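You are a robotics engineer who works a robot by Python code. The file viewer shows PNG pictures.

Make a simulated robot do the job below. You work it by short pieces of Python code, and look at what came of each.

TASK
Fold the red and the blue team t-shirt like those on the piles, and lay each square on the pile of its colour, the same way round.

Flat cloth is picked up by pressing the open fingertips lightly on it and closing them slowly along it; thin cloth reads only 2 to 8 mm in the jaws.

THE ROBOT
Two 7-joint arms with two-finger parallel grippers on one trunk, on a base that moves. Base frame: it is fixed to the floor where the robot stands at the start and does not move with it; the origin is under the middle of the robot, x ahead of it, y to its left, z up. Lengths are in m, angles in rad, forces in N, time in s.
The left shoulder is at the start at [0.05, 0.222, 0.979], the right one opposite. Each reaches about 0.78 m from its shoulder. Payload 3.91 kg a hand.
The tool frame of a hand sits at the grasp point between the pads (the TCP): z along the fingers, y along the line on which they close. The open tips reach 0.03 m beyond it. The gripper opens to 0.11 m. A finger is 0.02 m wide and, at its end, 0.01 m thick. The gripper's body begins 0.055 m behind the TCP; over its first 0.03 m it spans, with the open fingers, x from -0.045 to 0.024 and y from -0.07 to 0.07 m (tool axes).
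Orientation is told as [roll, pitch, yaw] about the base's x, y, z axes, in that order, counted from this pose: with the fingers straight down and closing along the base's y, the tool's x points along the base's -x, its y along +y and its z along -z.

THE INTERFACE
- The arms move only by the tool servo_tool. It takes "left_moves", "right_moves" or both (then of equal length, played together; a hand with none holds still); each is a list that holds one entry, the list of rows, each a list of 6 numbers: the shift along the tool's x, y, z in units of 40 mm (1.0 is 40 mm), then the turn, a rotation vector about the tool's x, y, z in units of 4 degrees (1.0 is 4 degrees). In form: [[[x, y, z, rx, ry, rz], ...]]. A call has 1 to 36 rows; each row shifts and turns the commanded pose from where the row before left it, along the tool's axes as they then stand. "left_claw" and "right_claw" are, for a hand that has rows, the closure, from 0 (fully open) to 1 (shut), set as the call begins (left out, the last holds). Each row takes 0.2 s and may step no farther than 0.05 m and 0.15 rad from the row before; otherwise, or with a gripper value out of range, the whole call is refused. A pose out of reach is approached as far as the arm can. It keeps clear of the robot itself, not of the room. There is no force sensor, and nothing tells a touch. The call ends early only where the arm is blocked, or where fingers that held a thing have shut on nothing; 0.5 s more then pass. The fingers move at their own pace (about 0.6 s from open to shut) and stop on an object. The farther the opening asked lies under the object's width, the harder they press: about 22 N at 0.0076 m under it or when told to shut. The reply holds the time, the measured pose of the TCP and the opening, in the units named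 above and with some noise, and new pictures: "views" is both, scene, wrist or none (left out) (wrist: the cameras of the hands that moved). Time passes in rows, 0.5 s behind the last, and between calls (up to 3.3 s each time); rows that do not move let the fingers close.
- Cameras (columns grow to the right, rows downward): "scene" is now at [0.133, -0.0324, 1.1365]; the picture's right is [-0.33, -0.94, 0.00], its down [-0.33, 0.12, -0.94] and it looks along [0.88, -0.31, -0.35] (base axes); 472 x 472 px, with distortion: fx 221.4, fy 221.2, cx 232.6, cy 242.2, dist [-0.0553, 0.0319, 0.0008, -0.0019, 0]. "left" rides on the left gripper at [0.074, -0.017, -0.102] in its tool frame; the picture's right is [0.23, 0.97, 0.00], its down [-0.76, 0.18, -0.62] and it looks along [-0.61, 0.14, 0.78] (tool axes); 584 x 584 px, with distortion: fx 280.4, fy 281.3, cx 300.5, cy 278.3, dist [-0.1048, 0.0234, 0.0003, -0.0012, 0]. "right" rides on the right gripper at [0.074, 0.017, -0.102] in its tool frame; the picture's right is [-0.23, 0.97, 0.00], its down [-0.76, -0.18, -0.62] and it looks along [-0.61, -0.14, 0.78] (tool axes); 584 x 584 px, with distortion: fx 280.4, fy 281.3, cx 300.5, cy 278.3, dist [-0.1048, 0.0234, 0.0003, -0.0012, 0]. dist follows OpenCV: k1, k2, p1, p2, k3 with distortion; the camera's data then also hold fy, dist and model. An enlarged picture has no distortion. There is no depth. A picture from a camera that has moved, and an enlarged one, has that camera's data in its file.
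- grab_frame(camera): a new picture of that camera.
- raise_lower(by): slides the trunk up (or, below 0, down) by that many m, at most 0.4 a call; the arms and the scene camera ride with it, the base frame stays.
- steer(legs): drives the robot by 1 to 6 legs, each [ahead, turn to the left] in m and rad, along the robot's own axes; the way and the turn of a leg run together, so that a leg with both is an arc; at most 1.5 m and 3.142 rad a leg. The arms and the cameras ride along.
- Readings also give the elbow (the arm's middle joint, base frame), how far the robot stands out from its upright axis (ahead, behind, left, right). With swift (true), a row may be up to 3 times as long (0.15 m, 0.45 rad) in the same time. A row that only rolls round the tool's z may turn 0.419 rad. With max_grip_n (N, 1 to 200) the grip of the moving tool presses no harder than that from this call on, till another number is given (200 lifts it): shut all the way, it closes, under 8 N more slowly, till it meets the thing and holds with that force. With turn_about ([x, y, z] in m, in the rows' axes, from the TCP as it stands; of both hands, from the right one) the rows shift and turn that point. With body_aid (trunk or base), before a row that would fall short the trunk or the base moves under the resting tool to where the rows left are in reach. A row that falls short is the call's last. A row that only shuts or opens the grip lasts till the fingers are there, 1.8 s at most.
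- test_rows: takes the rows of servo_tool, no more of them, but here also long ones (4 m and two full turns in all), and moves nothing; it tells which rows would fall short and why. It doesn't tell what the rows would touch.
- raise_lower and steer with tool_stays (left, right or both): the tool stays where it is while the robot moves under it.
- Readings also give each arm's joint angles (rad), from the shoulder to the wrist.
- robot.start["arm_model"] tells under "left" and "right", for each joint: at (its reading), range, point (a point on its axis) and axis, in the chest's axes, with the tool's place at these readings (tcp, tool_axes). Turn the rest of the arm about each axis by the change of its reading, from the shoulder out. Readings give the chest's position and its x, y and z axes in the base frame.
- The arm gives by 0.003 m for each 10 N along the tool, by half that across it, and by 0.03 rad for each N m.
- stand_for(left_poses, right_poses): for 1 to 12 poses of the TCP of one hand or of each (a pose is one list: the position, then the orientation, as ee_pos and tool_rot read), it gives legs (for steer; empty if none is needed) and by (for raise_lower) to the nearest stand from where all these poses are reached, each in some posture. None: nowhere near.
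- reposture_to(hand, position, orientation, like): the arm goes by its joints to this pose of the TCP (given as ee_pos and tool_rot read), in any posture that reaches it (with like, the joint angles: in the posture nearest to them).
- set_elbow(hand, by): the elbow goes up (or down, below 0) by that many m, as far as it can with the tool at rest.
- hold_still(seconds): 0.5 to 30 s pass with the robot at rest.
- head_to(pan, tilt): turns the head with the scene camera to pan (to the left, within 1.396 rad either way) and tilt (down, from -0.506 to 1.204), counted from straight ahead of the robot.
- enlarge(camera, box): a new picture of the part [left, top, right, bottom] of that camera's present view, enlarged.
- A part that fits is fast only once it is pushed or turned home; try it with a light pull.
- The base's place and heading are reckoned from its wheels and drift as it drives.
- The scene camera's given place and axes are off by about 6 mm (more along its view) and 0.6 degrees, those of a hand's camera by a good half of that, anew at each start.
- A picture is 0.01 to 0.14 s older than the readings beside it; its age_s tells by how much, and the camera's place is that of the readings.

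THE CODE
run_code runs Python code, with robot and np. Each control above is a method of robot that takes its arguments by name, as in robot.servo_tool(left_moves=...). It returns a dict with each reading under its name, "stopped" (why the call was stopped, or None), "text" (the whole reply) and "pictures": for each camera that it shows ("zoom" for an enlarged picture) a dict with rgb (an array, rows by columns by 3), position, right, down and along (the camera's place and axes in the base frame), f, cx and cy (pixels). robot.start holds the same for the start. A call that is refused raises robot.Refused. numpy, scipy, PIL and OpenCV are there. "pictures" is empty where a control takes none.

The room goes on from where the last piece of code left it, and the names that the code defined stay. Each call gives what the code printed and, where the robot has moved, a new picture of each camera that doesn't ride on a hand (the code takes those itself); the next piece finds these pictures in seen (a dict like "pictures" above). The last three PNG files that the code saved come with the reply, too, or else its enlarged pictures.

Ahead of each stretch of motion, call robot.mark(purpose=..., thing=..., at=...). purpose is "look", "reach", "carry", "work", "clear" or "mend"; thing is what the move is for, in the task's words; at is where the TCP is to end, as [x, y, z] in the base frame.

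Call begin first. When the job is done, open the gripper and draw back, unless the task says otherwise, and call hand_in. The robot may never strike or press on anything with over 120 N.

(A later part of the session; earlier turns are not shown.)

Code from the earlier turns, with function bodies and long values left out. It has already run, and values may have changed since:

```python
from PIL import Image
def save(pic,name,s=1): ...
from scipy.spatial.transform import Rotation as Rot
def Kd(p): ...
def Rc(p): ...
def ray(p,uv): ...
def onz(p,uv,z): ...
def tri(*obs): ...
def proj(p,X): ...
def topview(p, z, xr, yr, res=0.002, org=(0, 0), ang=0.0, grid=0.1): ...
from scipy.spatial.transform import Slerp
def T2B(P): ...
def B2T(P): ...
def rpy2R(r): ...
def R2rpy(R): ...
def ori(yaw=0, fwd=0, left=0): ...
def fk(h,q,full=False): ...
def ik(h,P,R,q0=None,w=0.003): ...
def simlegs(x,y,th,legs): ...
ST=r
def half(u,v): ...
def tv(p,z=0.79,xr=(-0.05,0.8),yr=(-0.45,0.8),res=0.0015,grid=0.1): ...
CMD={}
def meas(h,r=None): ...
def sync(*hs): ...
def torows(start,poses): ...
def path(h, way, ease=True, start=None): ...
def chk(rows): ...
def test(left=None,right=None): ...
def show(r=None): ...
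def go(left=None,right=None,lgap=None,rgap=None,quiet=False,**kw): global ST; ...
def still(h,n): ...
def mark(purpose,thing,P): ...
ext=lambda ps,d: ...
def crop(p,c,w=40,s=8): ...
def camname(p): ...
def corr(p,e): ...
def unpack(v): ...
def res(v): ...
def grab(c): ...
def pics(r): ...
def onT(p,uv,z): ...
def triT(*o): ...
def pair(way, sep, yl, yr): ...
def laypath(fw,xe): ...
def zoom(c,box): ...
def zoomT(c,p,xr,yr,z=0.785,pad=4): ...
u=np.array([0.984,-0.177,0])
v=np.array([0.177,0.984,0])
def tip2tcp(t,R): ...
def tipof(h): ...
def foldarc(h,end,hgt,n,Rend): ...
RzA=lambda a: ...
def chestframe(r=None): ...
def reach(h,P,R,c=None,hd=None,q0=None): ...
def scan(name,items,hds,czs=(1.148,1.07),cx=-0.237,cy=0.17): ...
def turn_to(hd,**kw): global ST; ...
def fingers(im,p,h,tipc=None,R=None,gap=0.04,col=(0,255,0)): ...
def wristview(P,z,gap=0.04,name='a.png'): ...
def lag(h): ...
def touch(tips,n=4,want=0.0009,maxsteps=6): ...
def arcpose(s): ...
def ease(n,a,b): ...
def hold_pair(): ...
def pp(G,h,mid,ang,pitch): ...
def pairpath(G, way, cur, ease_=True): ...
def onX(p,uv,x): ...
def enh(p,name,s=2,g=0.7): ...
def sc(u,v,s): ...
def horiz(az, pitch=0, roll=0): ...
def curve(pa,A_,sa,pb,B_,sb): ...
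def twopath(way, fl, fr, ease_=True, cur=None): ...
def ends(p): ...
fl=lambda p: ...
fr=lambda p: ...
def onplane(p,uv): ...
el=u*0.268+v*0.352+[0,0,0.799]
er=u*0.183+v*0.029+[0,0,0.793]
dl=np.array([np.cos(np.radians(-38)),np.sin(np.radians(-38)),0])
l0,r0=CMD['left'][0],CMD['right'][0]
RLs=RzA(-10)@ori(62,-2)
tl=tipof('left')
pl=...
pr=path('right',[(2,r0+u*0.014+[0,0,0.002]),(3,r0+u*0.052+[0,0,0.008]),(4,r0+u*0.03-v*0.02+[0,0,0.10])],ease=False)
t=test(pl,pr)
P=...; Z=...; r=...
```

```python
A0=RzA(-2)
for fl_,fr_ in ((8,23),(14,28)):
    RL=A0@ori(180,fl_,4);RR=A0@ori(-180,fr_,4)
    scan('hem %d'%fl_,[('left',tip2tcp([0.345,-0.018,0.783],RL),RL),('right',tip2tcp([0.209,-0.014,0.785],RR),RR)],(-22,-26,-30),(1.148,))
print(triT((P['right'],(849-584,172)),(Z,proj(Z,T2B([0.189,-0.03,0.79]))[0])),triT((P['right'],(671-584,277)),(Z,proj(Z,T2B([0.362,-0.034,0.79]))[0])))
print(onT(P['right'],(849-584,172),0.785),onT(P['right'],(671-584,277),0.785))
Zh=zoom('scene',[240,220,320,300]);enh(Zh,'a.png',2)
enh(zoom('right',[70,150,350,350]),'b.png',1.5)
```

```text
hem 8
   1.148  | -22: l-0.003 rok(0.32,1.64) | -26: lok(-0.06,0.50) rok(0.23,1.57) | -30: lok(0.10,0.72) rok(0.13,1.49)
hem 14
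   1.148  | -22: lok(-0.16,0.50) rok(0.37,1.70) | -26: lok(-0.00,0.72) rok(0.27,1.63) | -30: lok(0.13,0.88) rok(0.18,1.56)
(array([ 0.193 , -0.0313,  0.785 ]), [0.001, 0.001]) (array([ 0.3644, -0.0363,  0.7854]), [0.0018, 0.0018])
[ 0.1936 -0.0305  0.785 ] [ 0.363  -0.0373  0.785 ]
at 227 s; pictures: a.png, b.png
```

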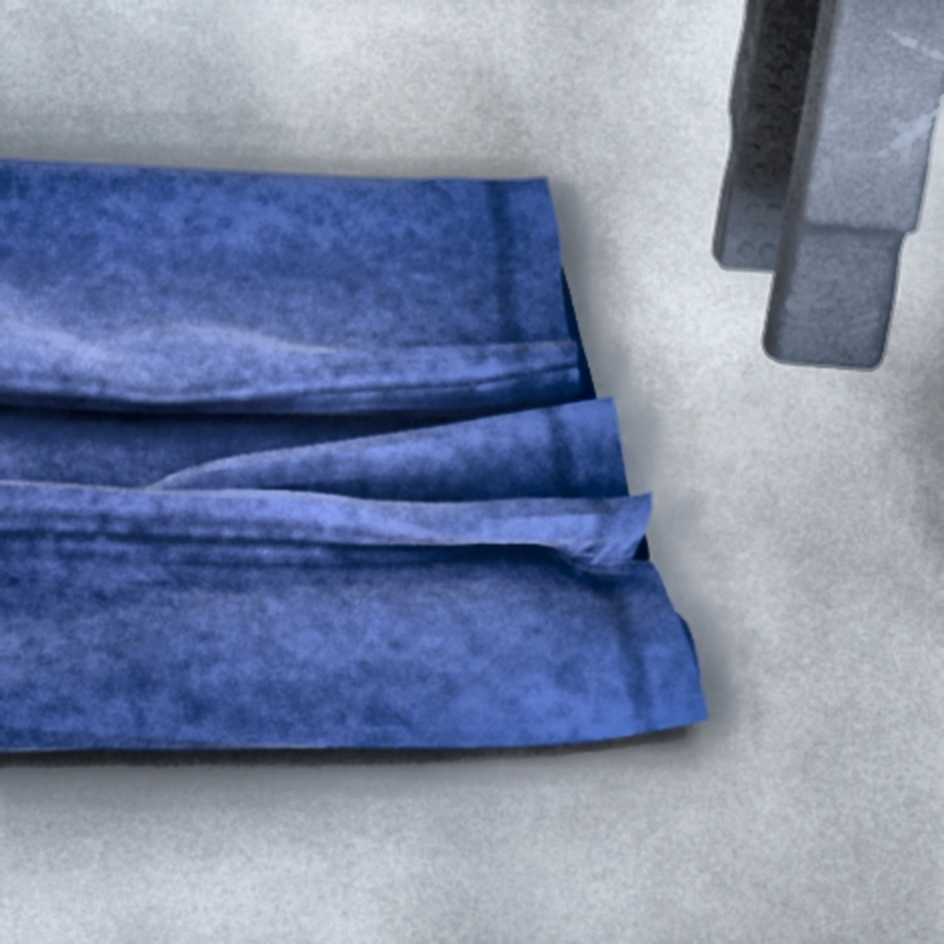

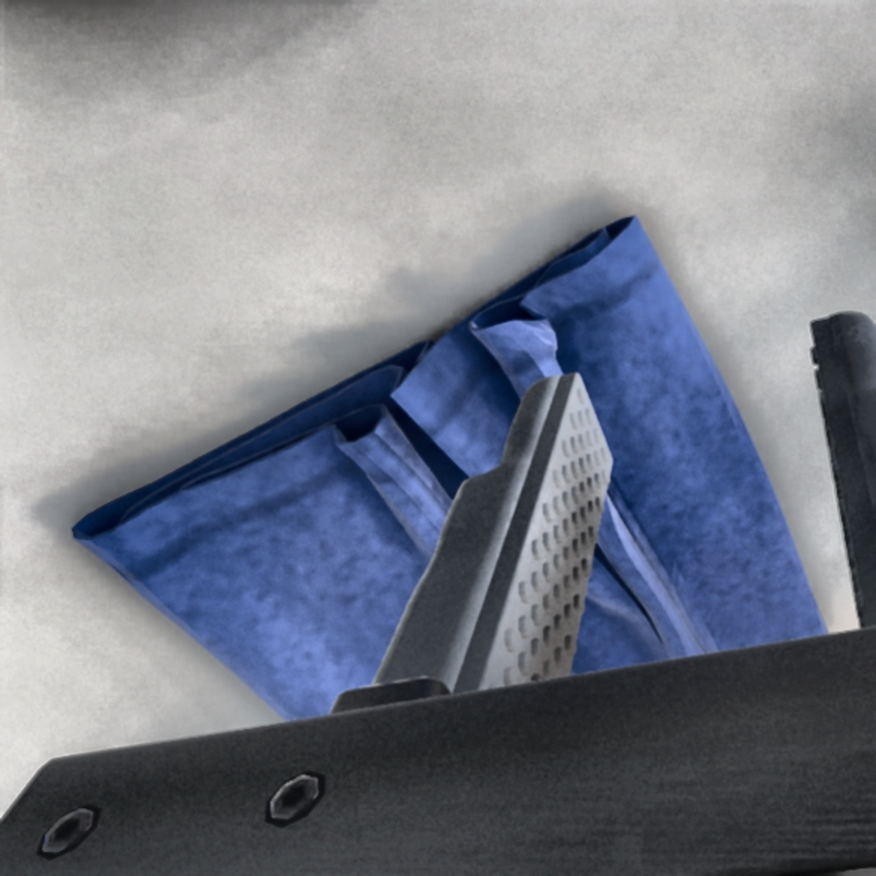

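```python
mark('reach','blue team t-shirt',[0.345,-0.02,0.812])
r=turn_to(-28)
RL=A0@ori(180,9,4);RR=A0@ori(-180,25,4)
tl=np.array([0.345,-0.021,0.828]);tr=np.array([0.213,-0.016,0.828])
pl=path('left',[(19,tip2tcp(tl,RL),RL)]);pr=path('right',[(9,[0.12,-0.10,0.92],Slerp([0,1],Rot.from_matrix([CMD['right'][1],RR]))(0.5).as_matrix()),(10,tip2tcp(tr,RR),RR)])
t=test(pl,pr)
if 'every row' in t['text']:
    r=go(pl,pr,views='both');P=pics(r)
    wristview(P,0.786)
    Image.fromarray(np.hstack([tv(P['left'],0.786,(0.15,0.41),(-0.1,0.11),0.0005,0.02),tv(P['right'],0.786,(0.15,0.41),(-0.1,0.11),0.0005,0.02)])).save('b.png')
```

```text
turned None hd -28.2 {'left': array([ 0.0006, -0.2546,  0.0006]), 'right': array([-0.1247, -0.1739, -0.0003])}
left 19 (np.float64(0.006), np.float64(0.146))
right 19 (np.float64(0.017), np.float64(0.134))
every row is in reach
left T [ 0.3398 -0.0236  0.8577] err mm [-0.5 -0.6  0.1] rot err 0.002 gap 0.0403 q [1.499, 0.089, -1.918, 0.759, -1.538, 1.276, 1.162]
right T [ 0.2    -0.0179  0.8548] err mm [-0.3 -0.4 -0.3] rot err 0.002 gap 0.0403 q [1.518, 0.215, -1.925, 1.6, -2.03, 0.927, 1.143]
t 233.2 stopped None chest [-0.2369  0.1701  1.1525] hd -0.492
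at 233 s; pictures: scene, a.png, b.png
```

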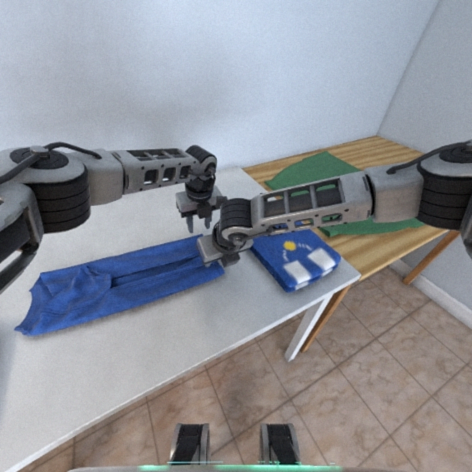

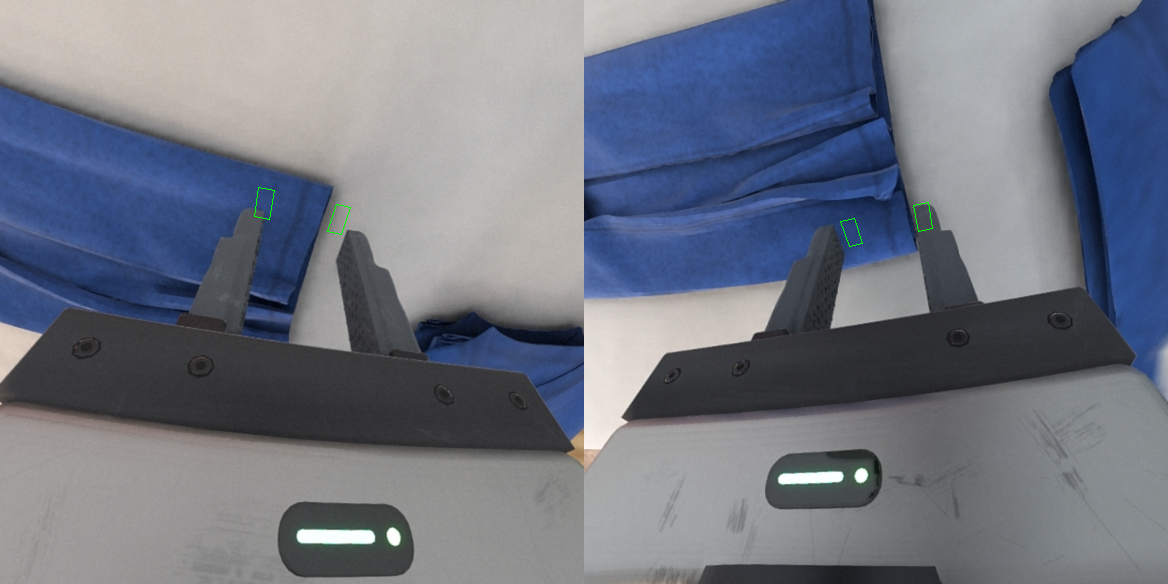

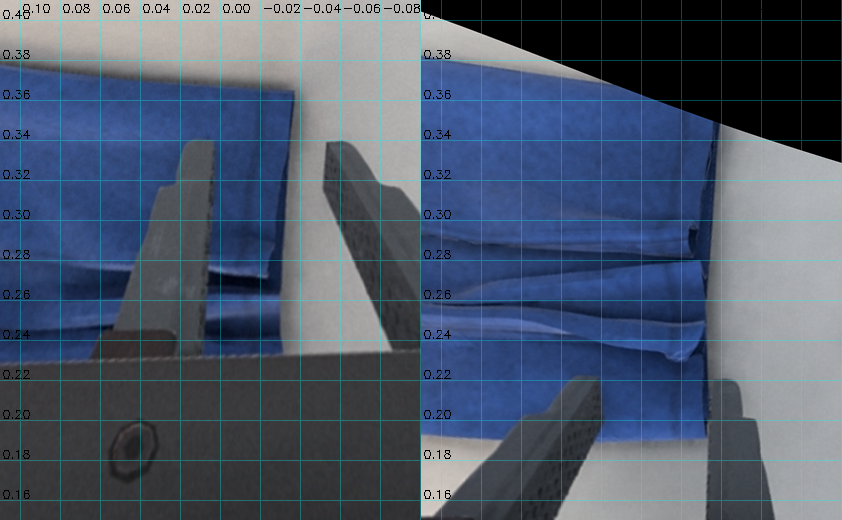

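```python
r=touch({'left':[0.345,-0.019,0.782],'right':[0.213,-0.016,0.7845]},want=0.0006)
mark('work','blue team t-shirt',CMD['left'][0])
v0=np.array([0.035,0.999,0])
pl=path('left',[(12,CMD['left'][0]+v0*0.012)],ease=False);pr=path('right',[(12,CMD['right'][0]+v0*0.012)],ease=False)
r=go(pl,pr,0,0,max_grip_n=7,views='both');P=pics(r)
Image.fromarray(np.hstack([P['left']['rgb'],P['right']['rgb']])).save('c.png')
Z=zoomT('scene',P['scene'],(0.2,0.44),(0.2,0.48))
Image.fromarray(tv(Z,0.787,(0.14,0.46),(0.1,0.5),0.0005,0.02)).save('a.png')
```

```text
{'left': (np.float64(0.782), np.float64(1.3)), 'right': (np.float64(0.7845), np.float64(1.4))}
left T [ 0.3407 -0.0104  0.8138] err mm [ 0.  -1.4  2.2] rot err 0.005 gap 0.0091 q [1.442, 0.101, -1.974, 0.752, -1.534, 1.187, 1.161]
right T [ 0.2002 -0.0052  0.8139] err mm [-0.5  0.4  2.3] rot err 0.007 gap 0.0046 q [1.449, 0.161, -1.97, 1.534, -2.101, 0.873, 1.19]
t 237.2 stopped None chest [-0.2376  0.1703  1.148 ] hd -0.492
at 237 s; pictures: scene, c.png, a.png
```

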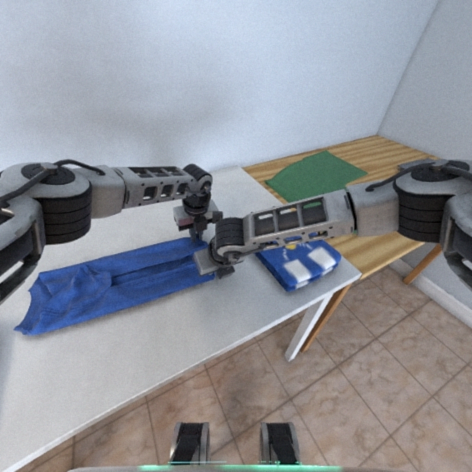

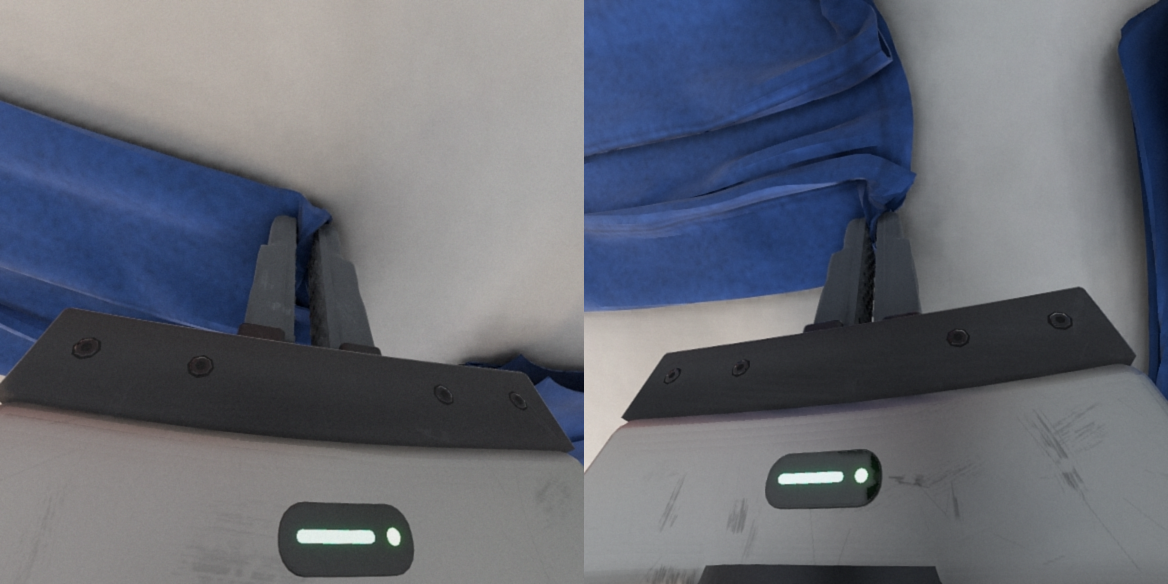

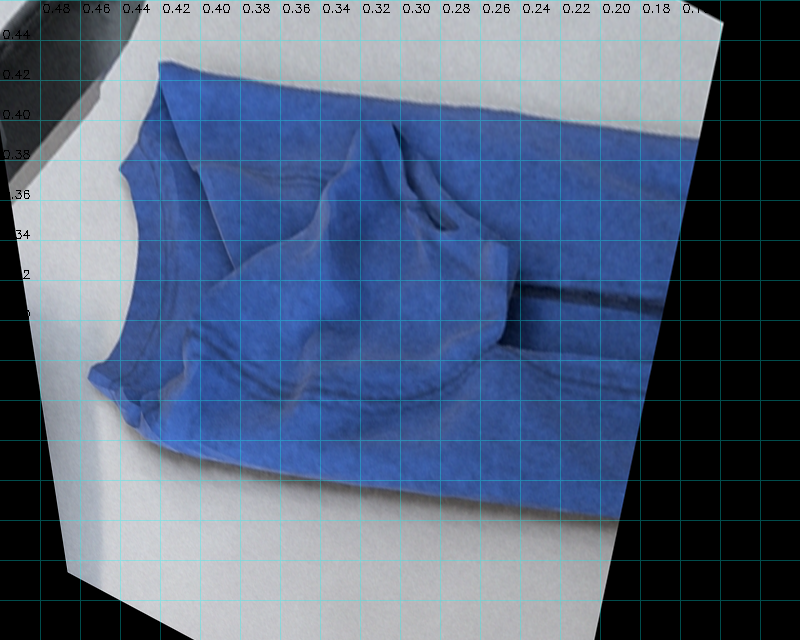

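```python
u2=np.array([0.9888,-0.149,0]);v2=np.array([0.149,0.9888,0])
tl0,tr0=tipof('left'),tipof('right')
tle=u2*0.34+v2*0.44+[0,0,0.809];tre=u2*0.185+v2*0.44+[0,0,0.816]
def arcpose(s):
    a=np.pi*s;k=(1-np.cos(a))/2;k2=min(1,s/0.4);k3=min(1,s/0.25);Ay=RzA(-2-6.5*k2)
    RL=Ay@ori(180,9+19*k2,4*(1-s));RR=Ay@ori(-180,25+12*k2,4+6*k2)
    up=np.array([0,0,0.18*np.sin(a)])
    tl_=tl0+(tle-tl0)*k+up;tr_=tr0+(tre-tr0)*k+up
    sp=np.linalg.norm((tl_-tr_)[:2]);tr_=tr_-u2*(0.1325+0.0225*k3-sp)
    return (tip2tcp(tl_,RL),RL),(tip2tcp(tr_,RR),RR)
for s in (0.5,1.0):
    l,rr=arcpose(s);scan('s %.2f'%s,[('left',*l),('right',*rr)],(-28,6,9,12),(1.148,))
A2=RzA(-8.5)
for f1,f2 in ((22,33),(28,38)):
    RL4=A2@ori(180,f1,8);RR4=A2@ori(-180,f2,8)
    scan('grip4',[('left',tip2tcp(u2*0.335+v2*0.278+[0,0,0.788],RL4),RL4),('right',tip2tcp(u2*0.19+v2*0.275+[0,0,0.79],RR4),RR4)],(3,6,9,12),(1.148,))
```

```text
s 0.50
   1.148  | -28: lok(0.97,1.83) rok(-0.31,1.54) | 6: lok(0.00,1.09) rok(0.33,2.04) | 9: lok(-0.08,1.00) rok(0.39,2.08) | 12: lok(-0.17,0.91) rok(0.45,2.13)
s 1.00
   1.148  | -28: lok(1.40,1.69) r-0.105 | 6: lok(0.36,1.02) r-0.001 | 9: lok(0.27,0.93) rok(-0.38,1.00) | 12: lok(0.17,0.82) rok(-0.33,1.07)
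grip4
   1.148  | 3: lok(-0.02,0.91) rok(0.07,1.60) | 6: lok(-0.11,0.80) rok(0.13,1.65) | 9: lok(-0.21,0.67) rok(0.19,1.70) | 12: lok(-0.32,0.51) rok(0.25,1.75)
grip4
   1.148  | 3: lok(0.03,1.04) rok(0.05,1.62) | 6: lok(-0.06,0.95) rok(0.11,1.67) | 9: lok(-0.14,0.86) rok(0.17,1.71) | 12: lok(-0.24,0.74) rok(0.23,1.76)
at 237 s; pictures: none, as the robot has not moved
```

```python
ps=[arcpose(s) for s in ease(11,0,0.5)];pl=[p[0] for p in ps];pr=[p[1] for p in ps]
t=test(pl,pr)
if 'every row' in t['text']:
    mark('work','blue team t-shirt',arcpose(1)[0][0])
    r=go(pl,pr,max_grip_n=20)
    if not r['stopped'] and r['left_finger_gap']>0.002 and r['right_finger_gap']>0.002:
        r=turn_to(10,tool_stays='both');show()
        P={c:grab(c) for c in ('scene','left','right')}
        Z=zoomT('scene',P['scene'],(0.17,0.45),(0.13,0.48));enh(Z,'a.png',2)
        Image.fromarray(np.hstack([tv(Z,0.79,(0.16,0.46),(0.15,0.5),0.0007,0.05),tv(P['left'],0.79,(0.16,0.46),(0.15,0.5),0.0007,0.05)])).save('b.png')
        Image.fromarray(np.hstack([P['left']['rgb'],P['right']['rgb']])).save('c.png')
```

```text
left 11 (np.float64(0.032), np.float64(0.044))
right 11 (np.float64(0.033), np.float64(0.032))
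every row is in reach
left T [0.3599 0.1895 1.0014] err mm [ 0.4 -0.3 -0.6] rot err 0.004 gap 0.0053 q [2.033, 0.942, -2.096, 1.836, -1.834, 1.229, 1.279]
right T [0.2009 0.201  1.0038] err mm [ 0.  -0.4  0. ] rot err 0.006 gap 0.0043 q [1.73, -0.302, -1.67, 1.538, -2.08, 1.237, 1.642]
t 239.9 stopped None chest [-0.2368  0.17    1.1476] hd -0.492
turned None hd 10.5 {'left': array([ 0.0001,  0.0043, -0.0005]), 'right': array([0.0001, 0.0032, 0.0002])}
left T [0.3596 0.1941 1.0015] err mm [0. 0. 0.] rot err 0.0 gap 0.0053 q [1.768, -0.101, -1.852, 0.97, -1.611, 1.107, 0.819]
right T [0.2009 0.2045 1.004 ] err mm [0. 0. 0.] rot err 0.0 gap 0.0043 q [1.778, 0.408, -1.754, 2.1, -2.115, 1.52, 2.065]
t 246.3 stopped None chest [-0.2368  0.1701  1.1483] hd 0.184
at 246 s; pictures: scene, a.png, b.png, c.png
```

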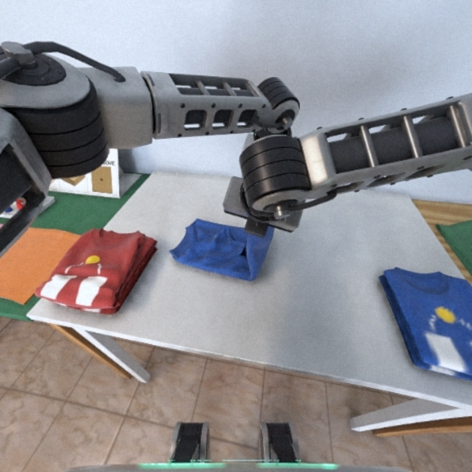

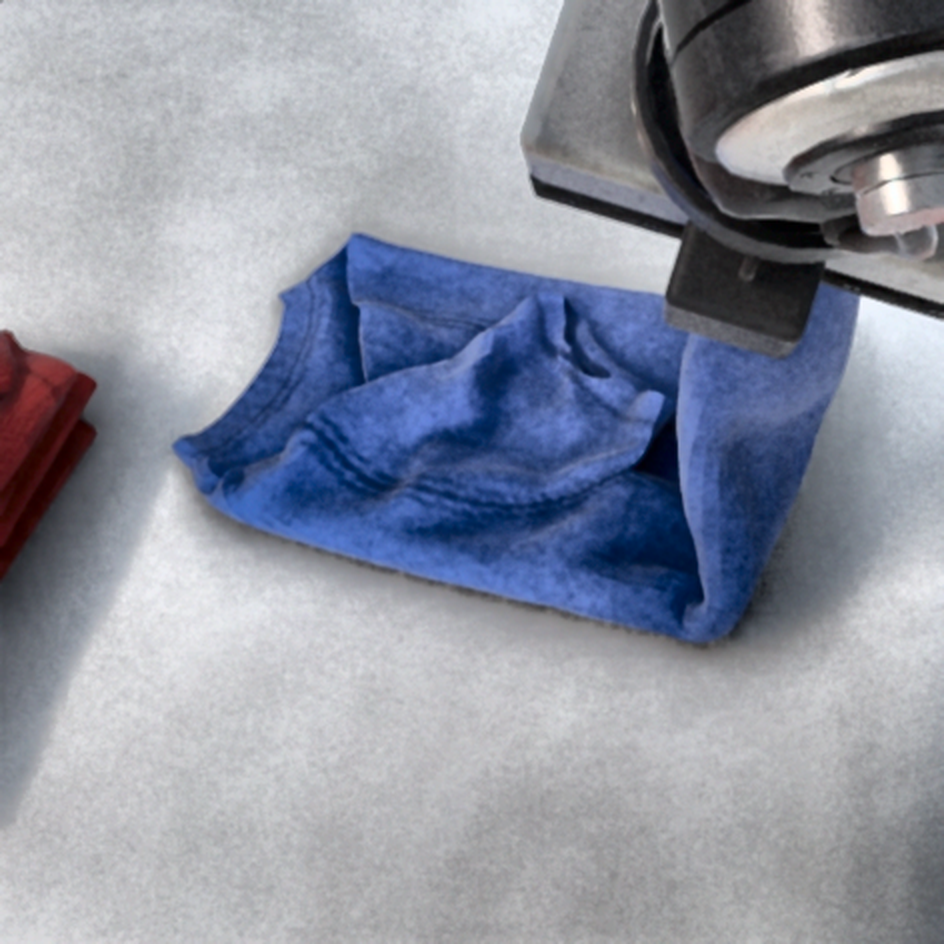

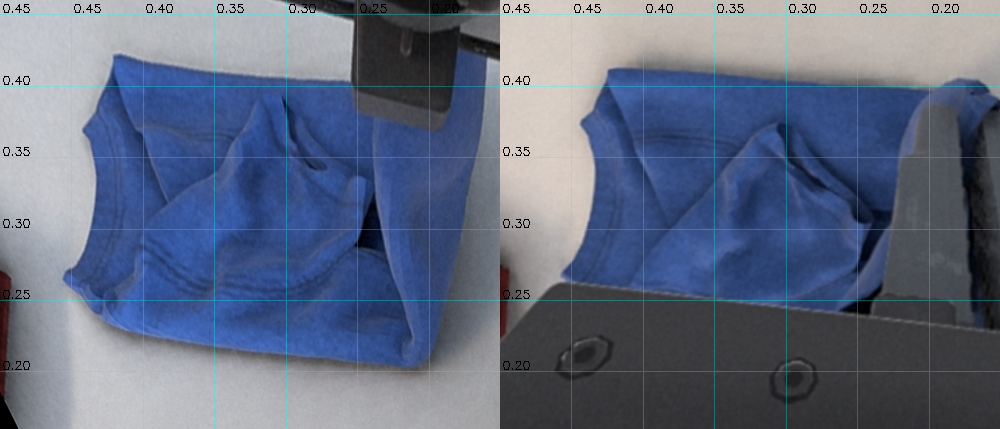

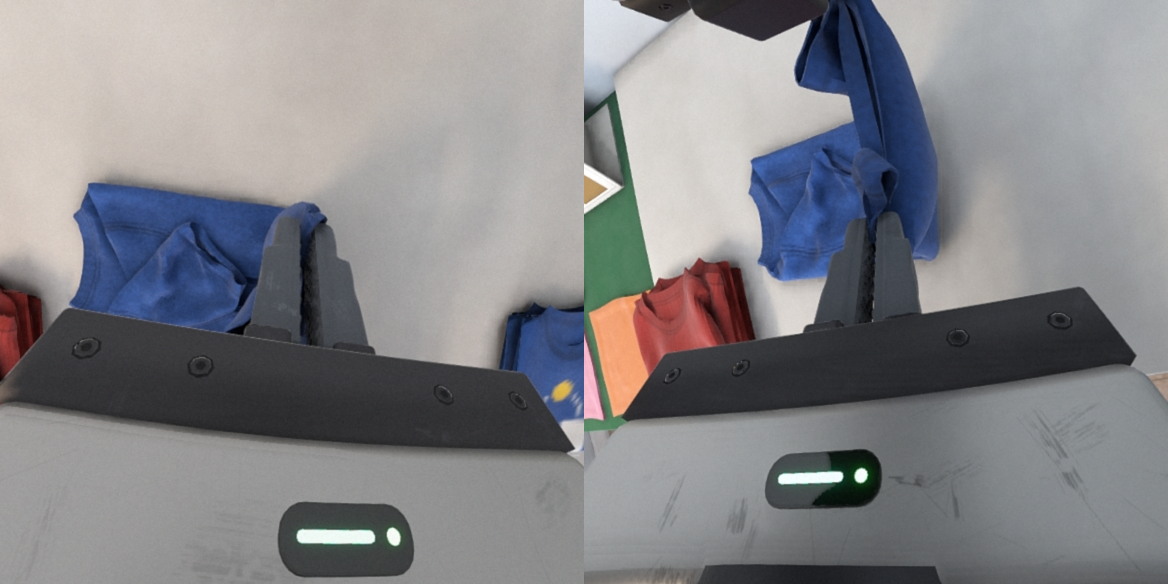

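```python
tle=u2*0.331+v2*0.44+[0,0,0.809];tre=u2*0.176+v2*0.44+[0,0,0.816]
ps=[arcpose(s) for s in ease(12,0.51,1.0)];pl=[p[0] for p in ps];pr=[p[1] for p in ps]
t=test(pl,pr)
if 'every row' in t['text']:
    r=go(pl,pr,views='both');P=pics(r)
    Z=zoomT('scene',P['scene'],(0.17,0.45),(0.13,0.48));enh(Z,'a.png',2)
    Image.fromarray(np.hstack([P['left']['rgb'],P['right']['rgb']])).save('c.png')
    Image.fromarray(np.hstack([tv(P['left'],0.80,(0.16,0.46),(0.15,0.5),0.0007,0.05),tv(P['right'],0.80,(0.16,0.46),(0.15,0.5),0.0007,0.05)])).save('b.png')
```

```text
left 12 (np.float64(0.027), np.float64(0.013))
right 12 (np.float64(0.028), np.float64(0.007))
every row is in reach
left T [0.3785 0.3873 0.8356] err mm [-0.4 -0.5  0.1] rot err 0.008 gap 0.0053 q [1.45, 0.276, -1.918, 0.965, -1.7, 0.747, 0.504]
right T [0.2208 0.4068 0.8392] err mm [-0.3  0.1 -0.3] rot err 0.002 gap 0.0043 q [1.381, -0.335, -1.946, 1.063, -2.293, 1.248, 2.011]
t 249.3 stopped None chest [-0.2369  0.1702  1.1484] hd 0.184
at 249 s; pictures: scene, a.png, c.png, b.png
```

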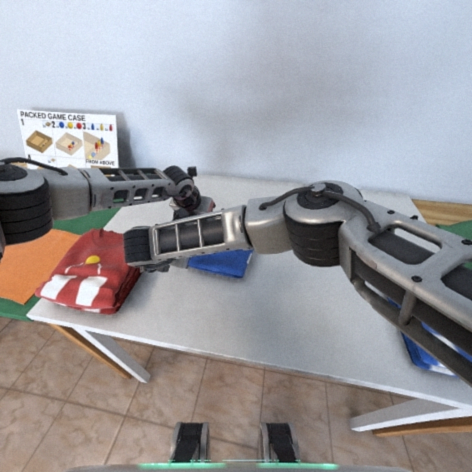

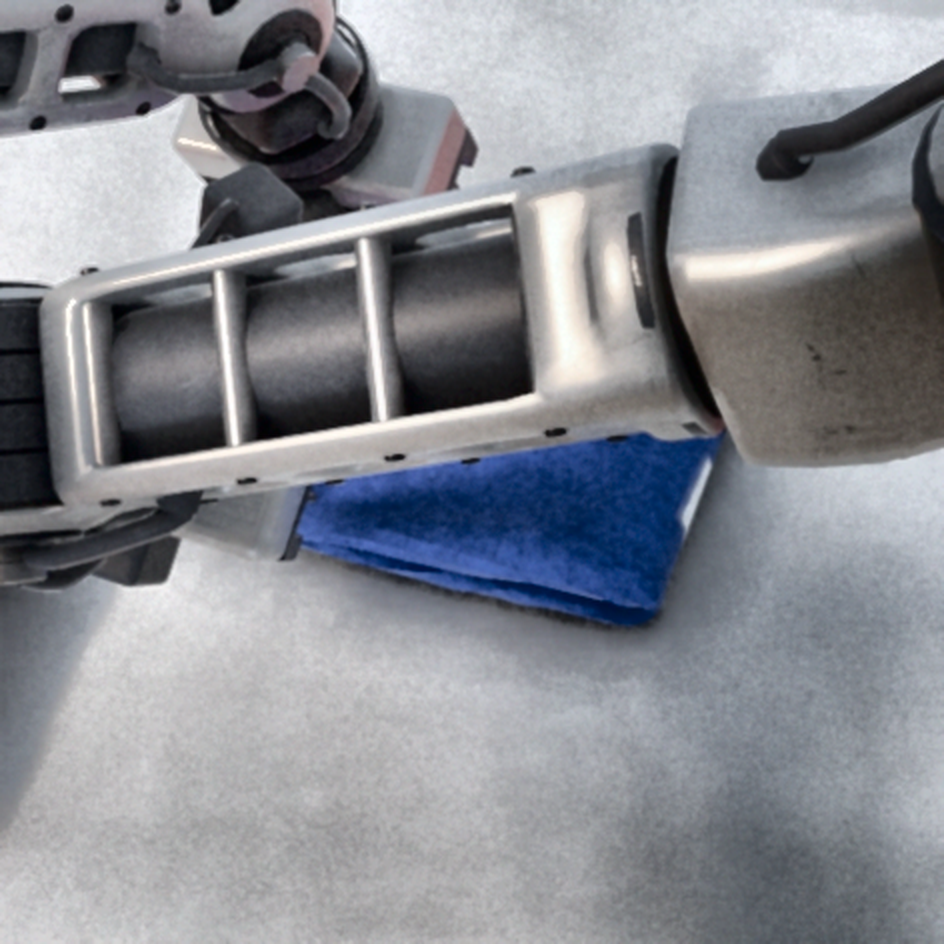

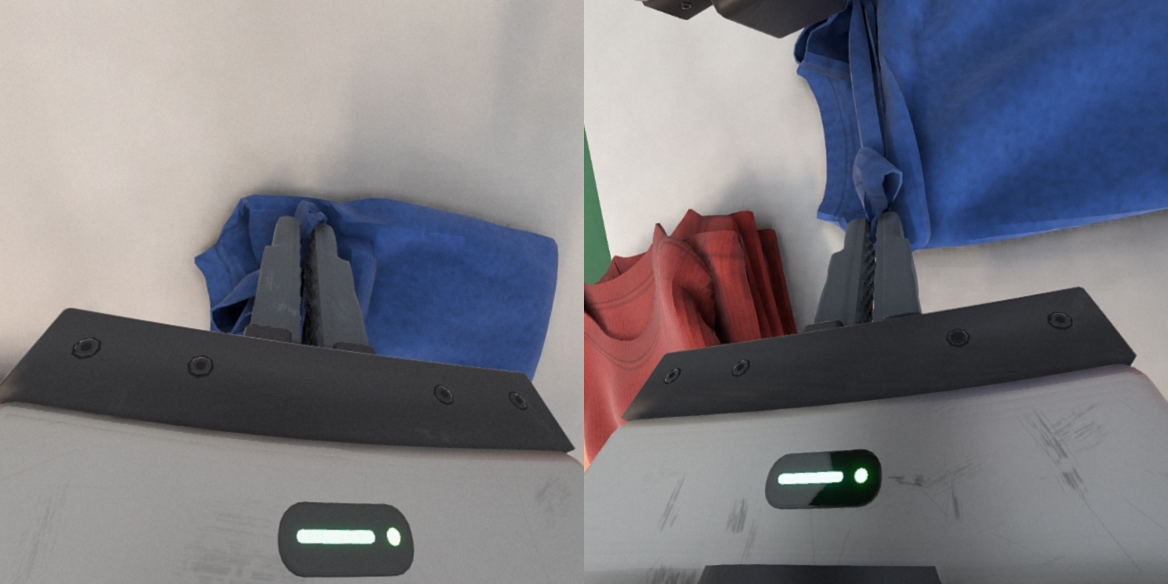

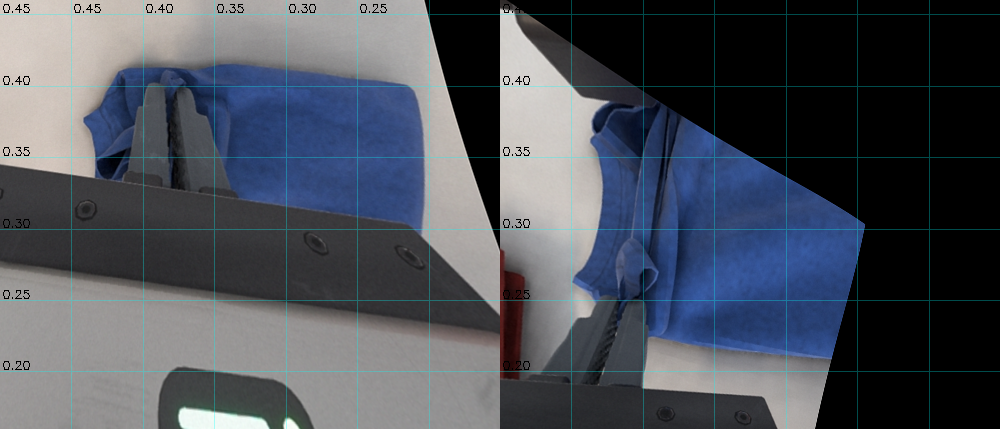

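```python
print(onT(Z,half(650,622),0.787),onT(P['left'],(557,243),0.795))
tl,tr=tipof('left'),tipof('right');RL,RR=CMD['left'][1],CMD['right'][1];RR2=A2@ori(-180,37,20);RRm=A2@ori(-180,37,14)
pl=path('left',[(2,tip2tcp(tl+v2*0.01+[0,0,0.002],RL)),(2,tip2tcp(tl+v2*0.044+[0,0,0.012],RL)),(2,tip2tcp(tl+v2*0.045+[0,0,0.06],RL))],ease=False)
pr=path('right',[(2,tip2tcp(tr+v2*0.006+[0,0,0.002],RRm),RRm),(2,tip2tcp(tr+v2*0.038+[0,0,0.014],RR2),RR2),(2,tip2tcp(tr+v2*0.036+[0,0,0.06],RR2),RR2)],ease=False)
RL4=A2@ori(180,24,8);RR4=A2@ori(-180,34,8)
t4l=u2*0.335+v2*0.275+[0,0,0.86];t4r=u2*0.19+v2*0.272+[0,0,0.86]
pl+=path('left',[(7,tip2tcp(t4l,RL4),RL4)],start=pl[-1]);pr+=path('right',[(7,tip2tcp(t4r,RR4),RR4)],start=pr[-1])
t=test(pl,pr)
if 'every row' in t['text']:
    mark('clear','blue team t-shirt',pl[5][0])
    r=go(pl[:6],pr[:6],0.04,0.04,quiet=True)
    mark('reach','blue team t-shirt',t4l-[0,0,0.045])
    r=go(pl[6:],pr[6:],0.05,0.05,views='both');P=pics(r)
    Z=zoomT('scene',P['scene'],(0.17,0.45),(0.13,0.48));enh(Z,'a.png',2)
    wristview(P,0.788,0.05,'c.png')
    Image.fromarray(np.hstack([tv(P['left'],0.795,(0.16,0.46),(0.15,0.5),0.0007,0.05),tv(P['right'],0.795,(0.16,0.46),(0.15,0.5),0.0007,0.05)])).save('b.png')
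```

```text
[0.2113 0.2317 0.787 ] [0.3979 0.2046 0.795 ]
left 13 (np.float64(0.036), np.float64(0.026))
right 13 (np.float64(0.033), np.float64(0.051))
every row is in reach
left T [0.3589 0.22   0.8871] err mm [-0.7  0.2 -0. ] rot err 0.003 gap 0.0504 q [1.567, -0.147, -1.965, 0.86, -1.723, 1.049, 0.808]
right T [0.2114 0.2388 0.8849] err mm [ 0.1 -0.5  0.3] rot err 0.003 gap 0.0504 q [1.59, 0.227, -1.951, 1.857, -2.278, 1.368, 2.15]
t 253.0 stopped None chest [-0.2369  0.1701  1.1468] hd 0.184
at 253 s; pictures: scene, a.png, c.png, b.png
```

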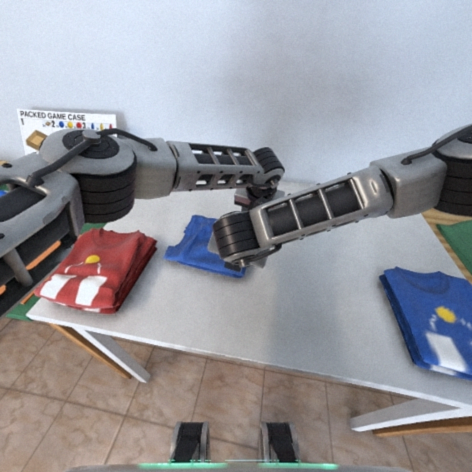

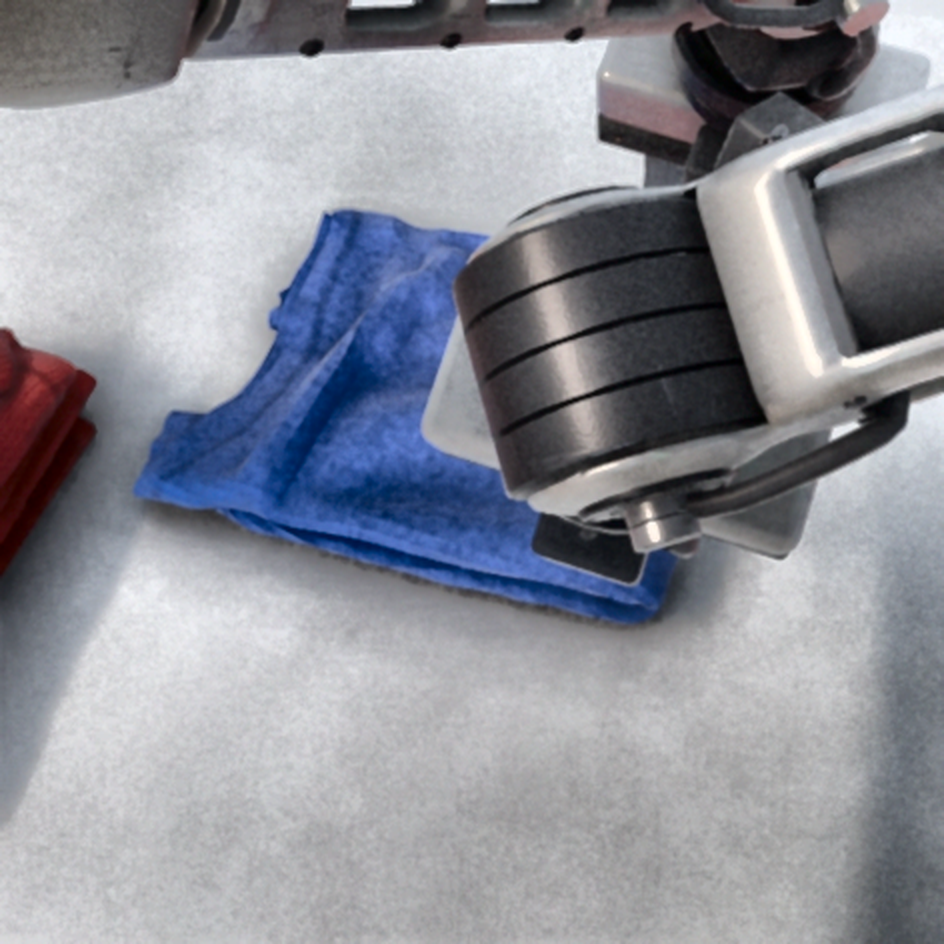

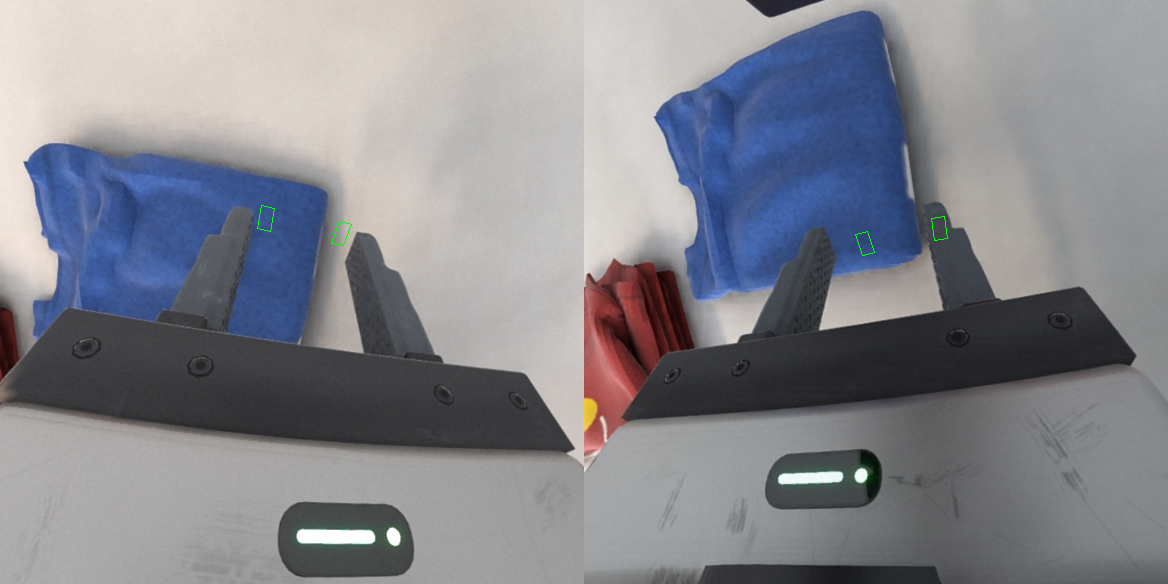

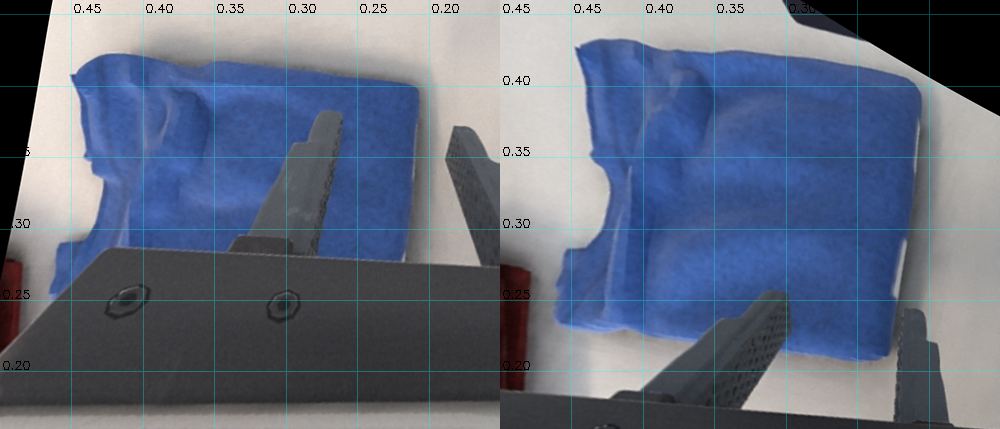

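```python
def scanq(name,items,hds,cz=1.148):
    print(name)
    for hd in hds:
        o=[]
        for h,Pp,R,q0 in items:
            q,e,er,pts=reach(h,Pp,R,[-0.237,0.17,cz],hd,q0);o.append('%s %s q2 %.2f q4 %.2f q5 %.2f q6 %.2f q7 %.2f'%(h[0],'ok' if e<0.001 and er<0.01 else '-%.3f'%e,q[1],q[3],q[4],q[5],q[6]))
        print('  ',hd,' | '.join(o))
qLn=[1.5,0.2,-2.0,0.9,-1.5,1.1,-2.3];qRn=[1.5,0.2,-2.0,1.5,-2.1,1.2,1.8]
t4l=u2*0.345+v2*0.282+[0,0,0.786];t4r=u2*0.195+v2*0.278+[0,0,0.79]
RL4=A2@ori(0,3,8);RR4=A2@ori(-180,30,8)
scanq('pick',[('left',tip2tcp(t4l,RL4),RL4,qLn),('right',tip2tcp(t4r,RR4),RR4,qRn)],(0,-5,-10,-15))
qLp=[1.5,0.0,-2.0,1.2,-1.8,1.1,0.3];qRp=[1.5,0.5,-2.0,1.2,-1.8,1.1,-0.5]
for nm,X,z,fw in (('far',0.34,1.04,45),('far',0.32,1.04,50),('near',0.085,0.845,35),('near',0.085,0.845,20),('out',0.03,0.852,15)):
  for ll,rl in ((0,25),(-10,18)):
    RL=Rot.from_rotvec([0,-np.radians(fw),0]).as_matrix()@ori(90,0,ll);RR=Rot.from_rotvec([0,-np.radians(fw),0]).as_matrix()@ori(-90,0,rl)
    scanq('%s %s fw %d leans %d %d'%(nm,X,fw,ll,rl),[('left',tip2tcp([X,-0.147,z],RL),RL,qLp),('right',tip2tcp([X,-0.297,z],RR),RR,qRp)],(-30,-36,-42))
```

```text
pick
   0 l -0.010 q2 -0.26 q4 0.14 q5 -1.45 q6 1.25 q7 -2.84 | r ok q2 -0.01 q4 1.51 q5 -2.30 q6 1.17 q7 1.98
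   -5 l ok q2 -0.10 q4 0.32 q5 -1.44 q6 1.27 q7 -2.75 | r ok q2 -0.11 q4 1.43 q5 -2.27 q6 1.14 q7 1.91
   -10 l ok q2 0.14 q4 0.67 q5 -1.45 q6 1.23 q7 -2.56 | r ok q2 -0.21 q4 1.34 q5 -2.25 q6 1.11 q7 1.83
   -15 l ok q2 0.32 q4 0.88 q5 -1.46 q6 1.20 q7 -2.45 | r ok q2 -0.31 q4 1.25 q5 -2.23 q6 1.07 q7 1.76
far 0.34 fw 45 leans 0 25
   -30 l ok q2 -0.19 q4 0.80 q5 -1.82 q6 1.37 q7 -0.02 | r -0.013 q2 0.14 q4 0.15 q5 -1.10 q6 1.21 q7 -2.37
   -36 l ok q2 -0.01 q4 1.01 q5 -1.83 q6 1.40 q7 0.09 | r -0.026 q2 0.02 q4 0.14 q5 -1.10 q6 1.14 q7 -2.37
   -42 l ok q2 0.16 q4 1.18 q5 -1.84 q6 1.44 q7 0.18 | r -0.040 q2 -0.10 q4 0.14 q5 -1.10 q6 1.08 q7 -2.36
far 0.34 fw 45 leans -10 18
   -30 l ok q2 -0.02 q4 1.08 q5 -1.89 q6 1.22 q7 0.09 | r -0.002 q2 0.14 q4 0.19 q5 -1.16 q6 1.16 q7 -2.29
   -36 l ok q2 0.14 q4 1.24 q5 -1.92 q6 1.26 q7 0.18 | r -0.016 q2 -0.00 q4 0.15 q5 -1.15 q6 1.10 q7 -2.30
   -42 l ok q2 0.30 q4 1.38 q5 -1.94 q6 1.30 q7 0.25 | r -0.030 q2 -0.12 q4 0.14 q5 -1.16 q6 1.03 q7 -2.30
far 0.32 fw 50 leans 0 25
   -30 l ok q2 -0.19 q4 0.95 q5 -1.88 q6 1.40 q7 0.13 | r ok q2 0.28 q4 0.38 q5 -1.11 q6 1.18 q7 -2.35
   -36 l ok q2 -0.03 q4 1.13 q5 -1.89 q6 1.44 q7 0.23 | r -0.011 q2 0.05 q4 0.15 q5 -1.07 q6 1.17 q7 -2.46
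   -42 l ok q2 0.13 q4 1.28 q5 -1.90 q6 1.47 q7 0.31 | r -0.024 q2 -0.07 q4 0.14 q5 -1.07 q6 1.11 q7 -2.45
far 0.32 fw 50 leans -10 18
   -30 l ok q2 -0.03 q4 1.20 q5 -1.98 q6 1.26 q7 0.23 | r ok q2 0.41 q4 0.71 q5 -1.24 q6 1.01 q7 -2.10
   -36 l ok q2 0.12 q4 1.34 q5 -2.00 q6 1.31 q7 0.31 | r ok q2 0.10 q4 0.30 q5 -1.16 q6 1.08 q7 -2.31
   -42 l ok q2 0.26 q4 1.48 q5 -2.02 q6 1.35 q7 0.37 | r -0.013 q2 -0.09 q4 0.15 q5 -1.12 q6 1.05 q7 -2.39
near 0.085 fw 35 leans 0 25
   -30 l ok q2 -0.38 q4 1.23 q5 -2.01 q6 1.57 q7 0.66 | r ok q2 1.07 q4 1.47 q5 -1.08 q6 0.88 q7 -2.15
   -36 l ok q2 -0.30 q4 1.34 q5 -1.86 q6 1.50 q7 0.78 | r ok q2 0.89 q4 1.36 q5 -1.14 q6 0.95 q7 -2.14
   -42 l ok q2 -0.19 q4 1.45 q5 -1.85 q6 1.51 q7 0.86 | r ok q2 0.70 q4 1.23 q5 -1.18 q6 1.02 q7 -2.17
near 0.085 fw 35 leans -10 18
   -30 l ok q2 -0.31 q4 1.45 q5 -2.05 q6 1.39 q7 0.81 | r ok q2 1.11 q4 1.60 q5 -1.24 q6 0.74 q7 -1.95
   -36 l ok q2 -0.20 q4 1.54 q5 -2.05 q6 1.43 q7 0.89 | r ok q2 0.93 q4 1.49 q5 -1.27 q6 0.81 q7 -1.97
   -42 l ok q2 -0.09 q4 1.64 q5 -2.05 q6 1.46 q7 0.97 | r ok q2 0.76 q4 1.37 q5 -1.29 q6 0.88 q7 -2.00
near 0.085 fw 20 leans 0 25
   -30 l ok q2 -0.30 q4 1.22 q5 -1.73 q6 1.38 q7 0.52 | r ok q2 0.94 q4 1.34 q5 -1.16 q6 1.12 q7 -1.94
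   -36 l ok q2 -0.17 q4 1.34 q5 -1.72 q6 1.38 q7 0.62 | r ok q2 0.75 q4 1.21 q5 -1.19 q6 1.18 q7 -1.97
   -42 l ok q2 -0.04 q4 1.46 q5 -1.72 q6 1.38 q7 0.71 | r ok q2 0.56 q4 1.05 q5 -1.22 q6 1.24 q7 -2.02
near 0.085 fw 20 leans -10 18
   -30 l ok q2 -0.18 q4 1.44 q5 -1.89 q6 1.25 q7 0.65 | r ok q2 0.97 q4 1.47 q5 -1.28 q6 1.02 q7 -1.79
   -36 l ok q2 -0.06 q4 1.55 q5 -1.90 q6 1.27 q7 0.74 | r ok q2 0.79 q4 1.35 q5 -1.30 q6 1.08 q7 -1.82
   -42 l ok q2 0.07 q4 1.65 q5 -1.92 q6 1.29 q7 0.83 | r ok q2 0.61 q4 1.20 q5 -1.31 q6 1.13 q7 -1.87
out 0.03 fw 15 leans 0 25
   -30 l ok q2 -0.34 q4 1.27 q5 -1.67 q6 1.40 q7 0.59 | r ok q2 1.08 q4 1.50 q5 -1.15 q6 1.16 q7 -1.89
   -36 l ok q2 -0.22 q4 1.38 q5 -1.66 q6 1.40 q7 0.68 | r ok q2 0.90 q4 1.38 q5 -1.18 q6 1.22 q7 -1.90
   -42 l ok q2 -0.10 q4 1.49 q5 -1.66 q6 1.39 q7 0.77 | r ok q2 0.71 q4 1.25 q5 -1.20 q6 1.28 q7 -1.93
out 0.03 fw 15 leans -10 18
   -30 l ok q2 -0.22 q4 1.49 q5 -1.83 q6 1.27 q7 0.73 | r ok q2 1.10 q4 1.61 q5 -1.28 q6 1.08 q7 -1.74
   -36 l ok q2 -0.11 q4 1.58 q5 -1.84 q6 1.28 q7 0.81 | r ok q2 0.93 q4 1.51 q5 -1.29 q6 1.13 q7 -1.77
   -42 l ok q2 0.00 q4 1.68 q5 -1.86 q6 1.30 q7 0.90 | r ok q2 0.75 q4 1.38 q5 -1.30 q6 1.18 q7 -1.80
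at 253 s; pictures: none, as the robot has not moved
```

```python
import inspect
p=grab('scene');save(p['rgb'],'a.png') if False else None
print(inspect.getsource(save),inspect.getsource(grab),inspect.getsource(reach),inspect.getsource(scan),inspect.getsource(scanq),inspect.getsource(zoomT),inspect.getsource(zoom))
Image.fromarray(p['rgb']).resize((944,944)).save('a.png')
im=tv(p,0.79,(-0.05,0.75),(-0.45,0.8))
print(type(im))
(im if hasattr(im,'save') else Image.fromarray(im)).save('b.png')
print(ST['text'])
```

```text
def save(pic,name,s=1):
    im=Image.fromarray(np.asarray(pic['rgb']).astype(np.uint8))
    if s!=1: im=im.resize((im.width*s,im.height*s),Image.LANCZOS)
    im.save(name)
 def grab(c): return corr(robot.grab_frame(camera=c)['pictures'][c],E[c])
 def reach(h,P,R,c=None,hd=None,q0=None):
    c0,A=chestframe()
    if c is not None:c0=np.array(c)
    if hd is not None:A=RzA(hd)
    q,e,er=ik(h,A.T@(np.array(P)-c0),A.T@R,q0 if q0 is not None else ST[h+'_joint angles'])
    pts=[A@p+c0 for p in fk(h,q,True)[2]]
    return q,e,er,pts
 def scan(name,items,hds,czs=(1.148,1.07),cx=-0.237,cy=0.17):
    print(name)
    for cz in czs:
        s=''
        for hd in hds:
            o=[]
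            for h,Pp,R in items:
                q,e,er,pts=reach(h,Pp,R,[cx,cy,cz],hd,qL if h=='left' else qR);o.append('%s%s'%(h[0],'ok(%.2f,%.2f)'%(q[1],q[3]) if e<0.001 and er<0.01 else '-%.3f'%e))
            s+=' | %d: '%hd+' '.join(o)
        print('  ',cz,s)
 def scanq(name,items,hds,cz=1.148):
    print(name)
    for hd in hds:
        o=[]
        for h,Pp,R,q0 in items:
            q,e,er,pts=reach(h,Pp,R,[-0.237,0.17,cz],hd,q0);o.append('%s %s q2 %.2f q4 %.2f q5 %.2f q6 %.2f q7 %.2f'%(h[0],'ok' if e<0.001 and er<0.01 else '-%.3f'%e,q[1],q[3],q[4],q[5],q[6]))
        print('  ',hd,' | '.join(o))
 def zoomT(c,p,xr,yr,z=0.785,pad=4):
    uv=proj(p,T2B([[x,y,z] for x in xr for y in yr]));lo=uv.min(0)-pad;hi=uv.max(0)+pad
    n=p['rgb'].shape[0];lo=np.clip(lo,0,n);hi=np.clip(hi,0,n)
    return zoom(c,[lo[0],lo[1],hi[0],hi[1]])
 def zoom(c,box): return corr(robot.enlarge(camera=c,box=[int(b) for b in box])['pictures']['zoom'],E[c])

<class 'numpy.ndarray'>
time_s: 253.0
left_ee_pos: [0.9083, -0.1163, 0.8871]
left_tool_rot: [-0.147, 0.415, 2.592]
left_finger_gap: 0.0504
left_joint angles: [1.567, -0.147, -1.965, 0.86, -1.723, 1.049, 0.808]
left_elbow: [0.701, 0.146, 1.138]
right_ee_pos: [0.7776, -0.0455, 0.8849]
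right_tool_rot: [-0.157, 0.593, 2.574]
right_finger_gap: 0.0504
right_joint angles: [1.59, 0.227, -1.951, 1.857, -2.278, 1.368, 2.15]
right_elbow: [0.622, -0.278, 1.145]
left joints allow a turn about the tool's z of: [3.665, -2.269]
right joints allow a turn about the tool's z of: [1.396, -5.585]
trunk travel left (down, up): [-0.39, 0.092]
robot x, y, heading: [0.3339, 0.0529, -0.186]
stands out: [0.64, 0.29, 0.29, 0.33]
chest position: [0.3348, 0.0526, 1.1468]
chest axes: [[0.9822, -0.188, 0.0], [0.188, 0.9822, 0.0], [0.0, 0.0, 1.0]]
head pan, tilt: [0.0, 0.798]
at 253 s; pictures: a.png, b.png
```

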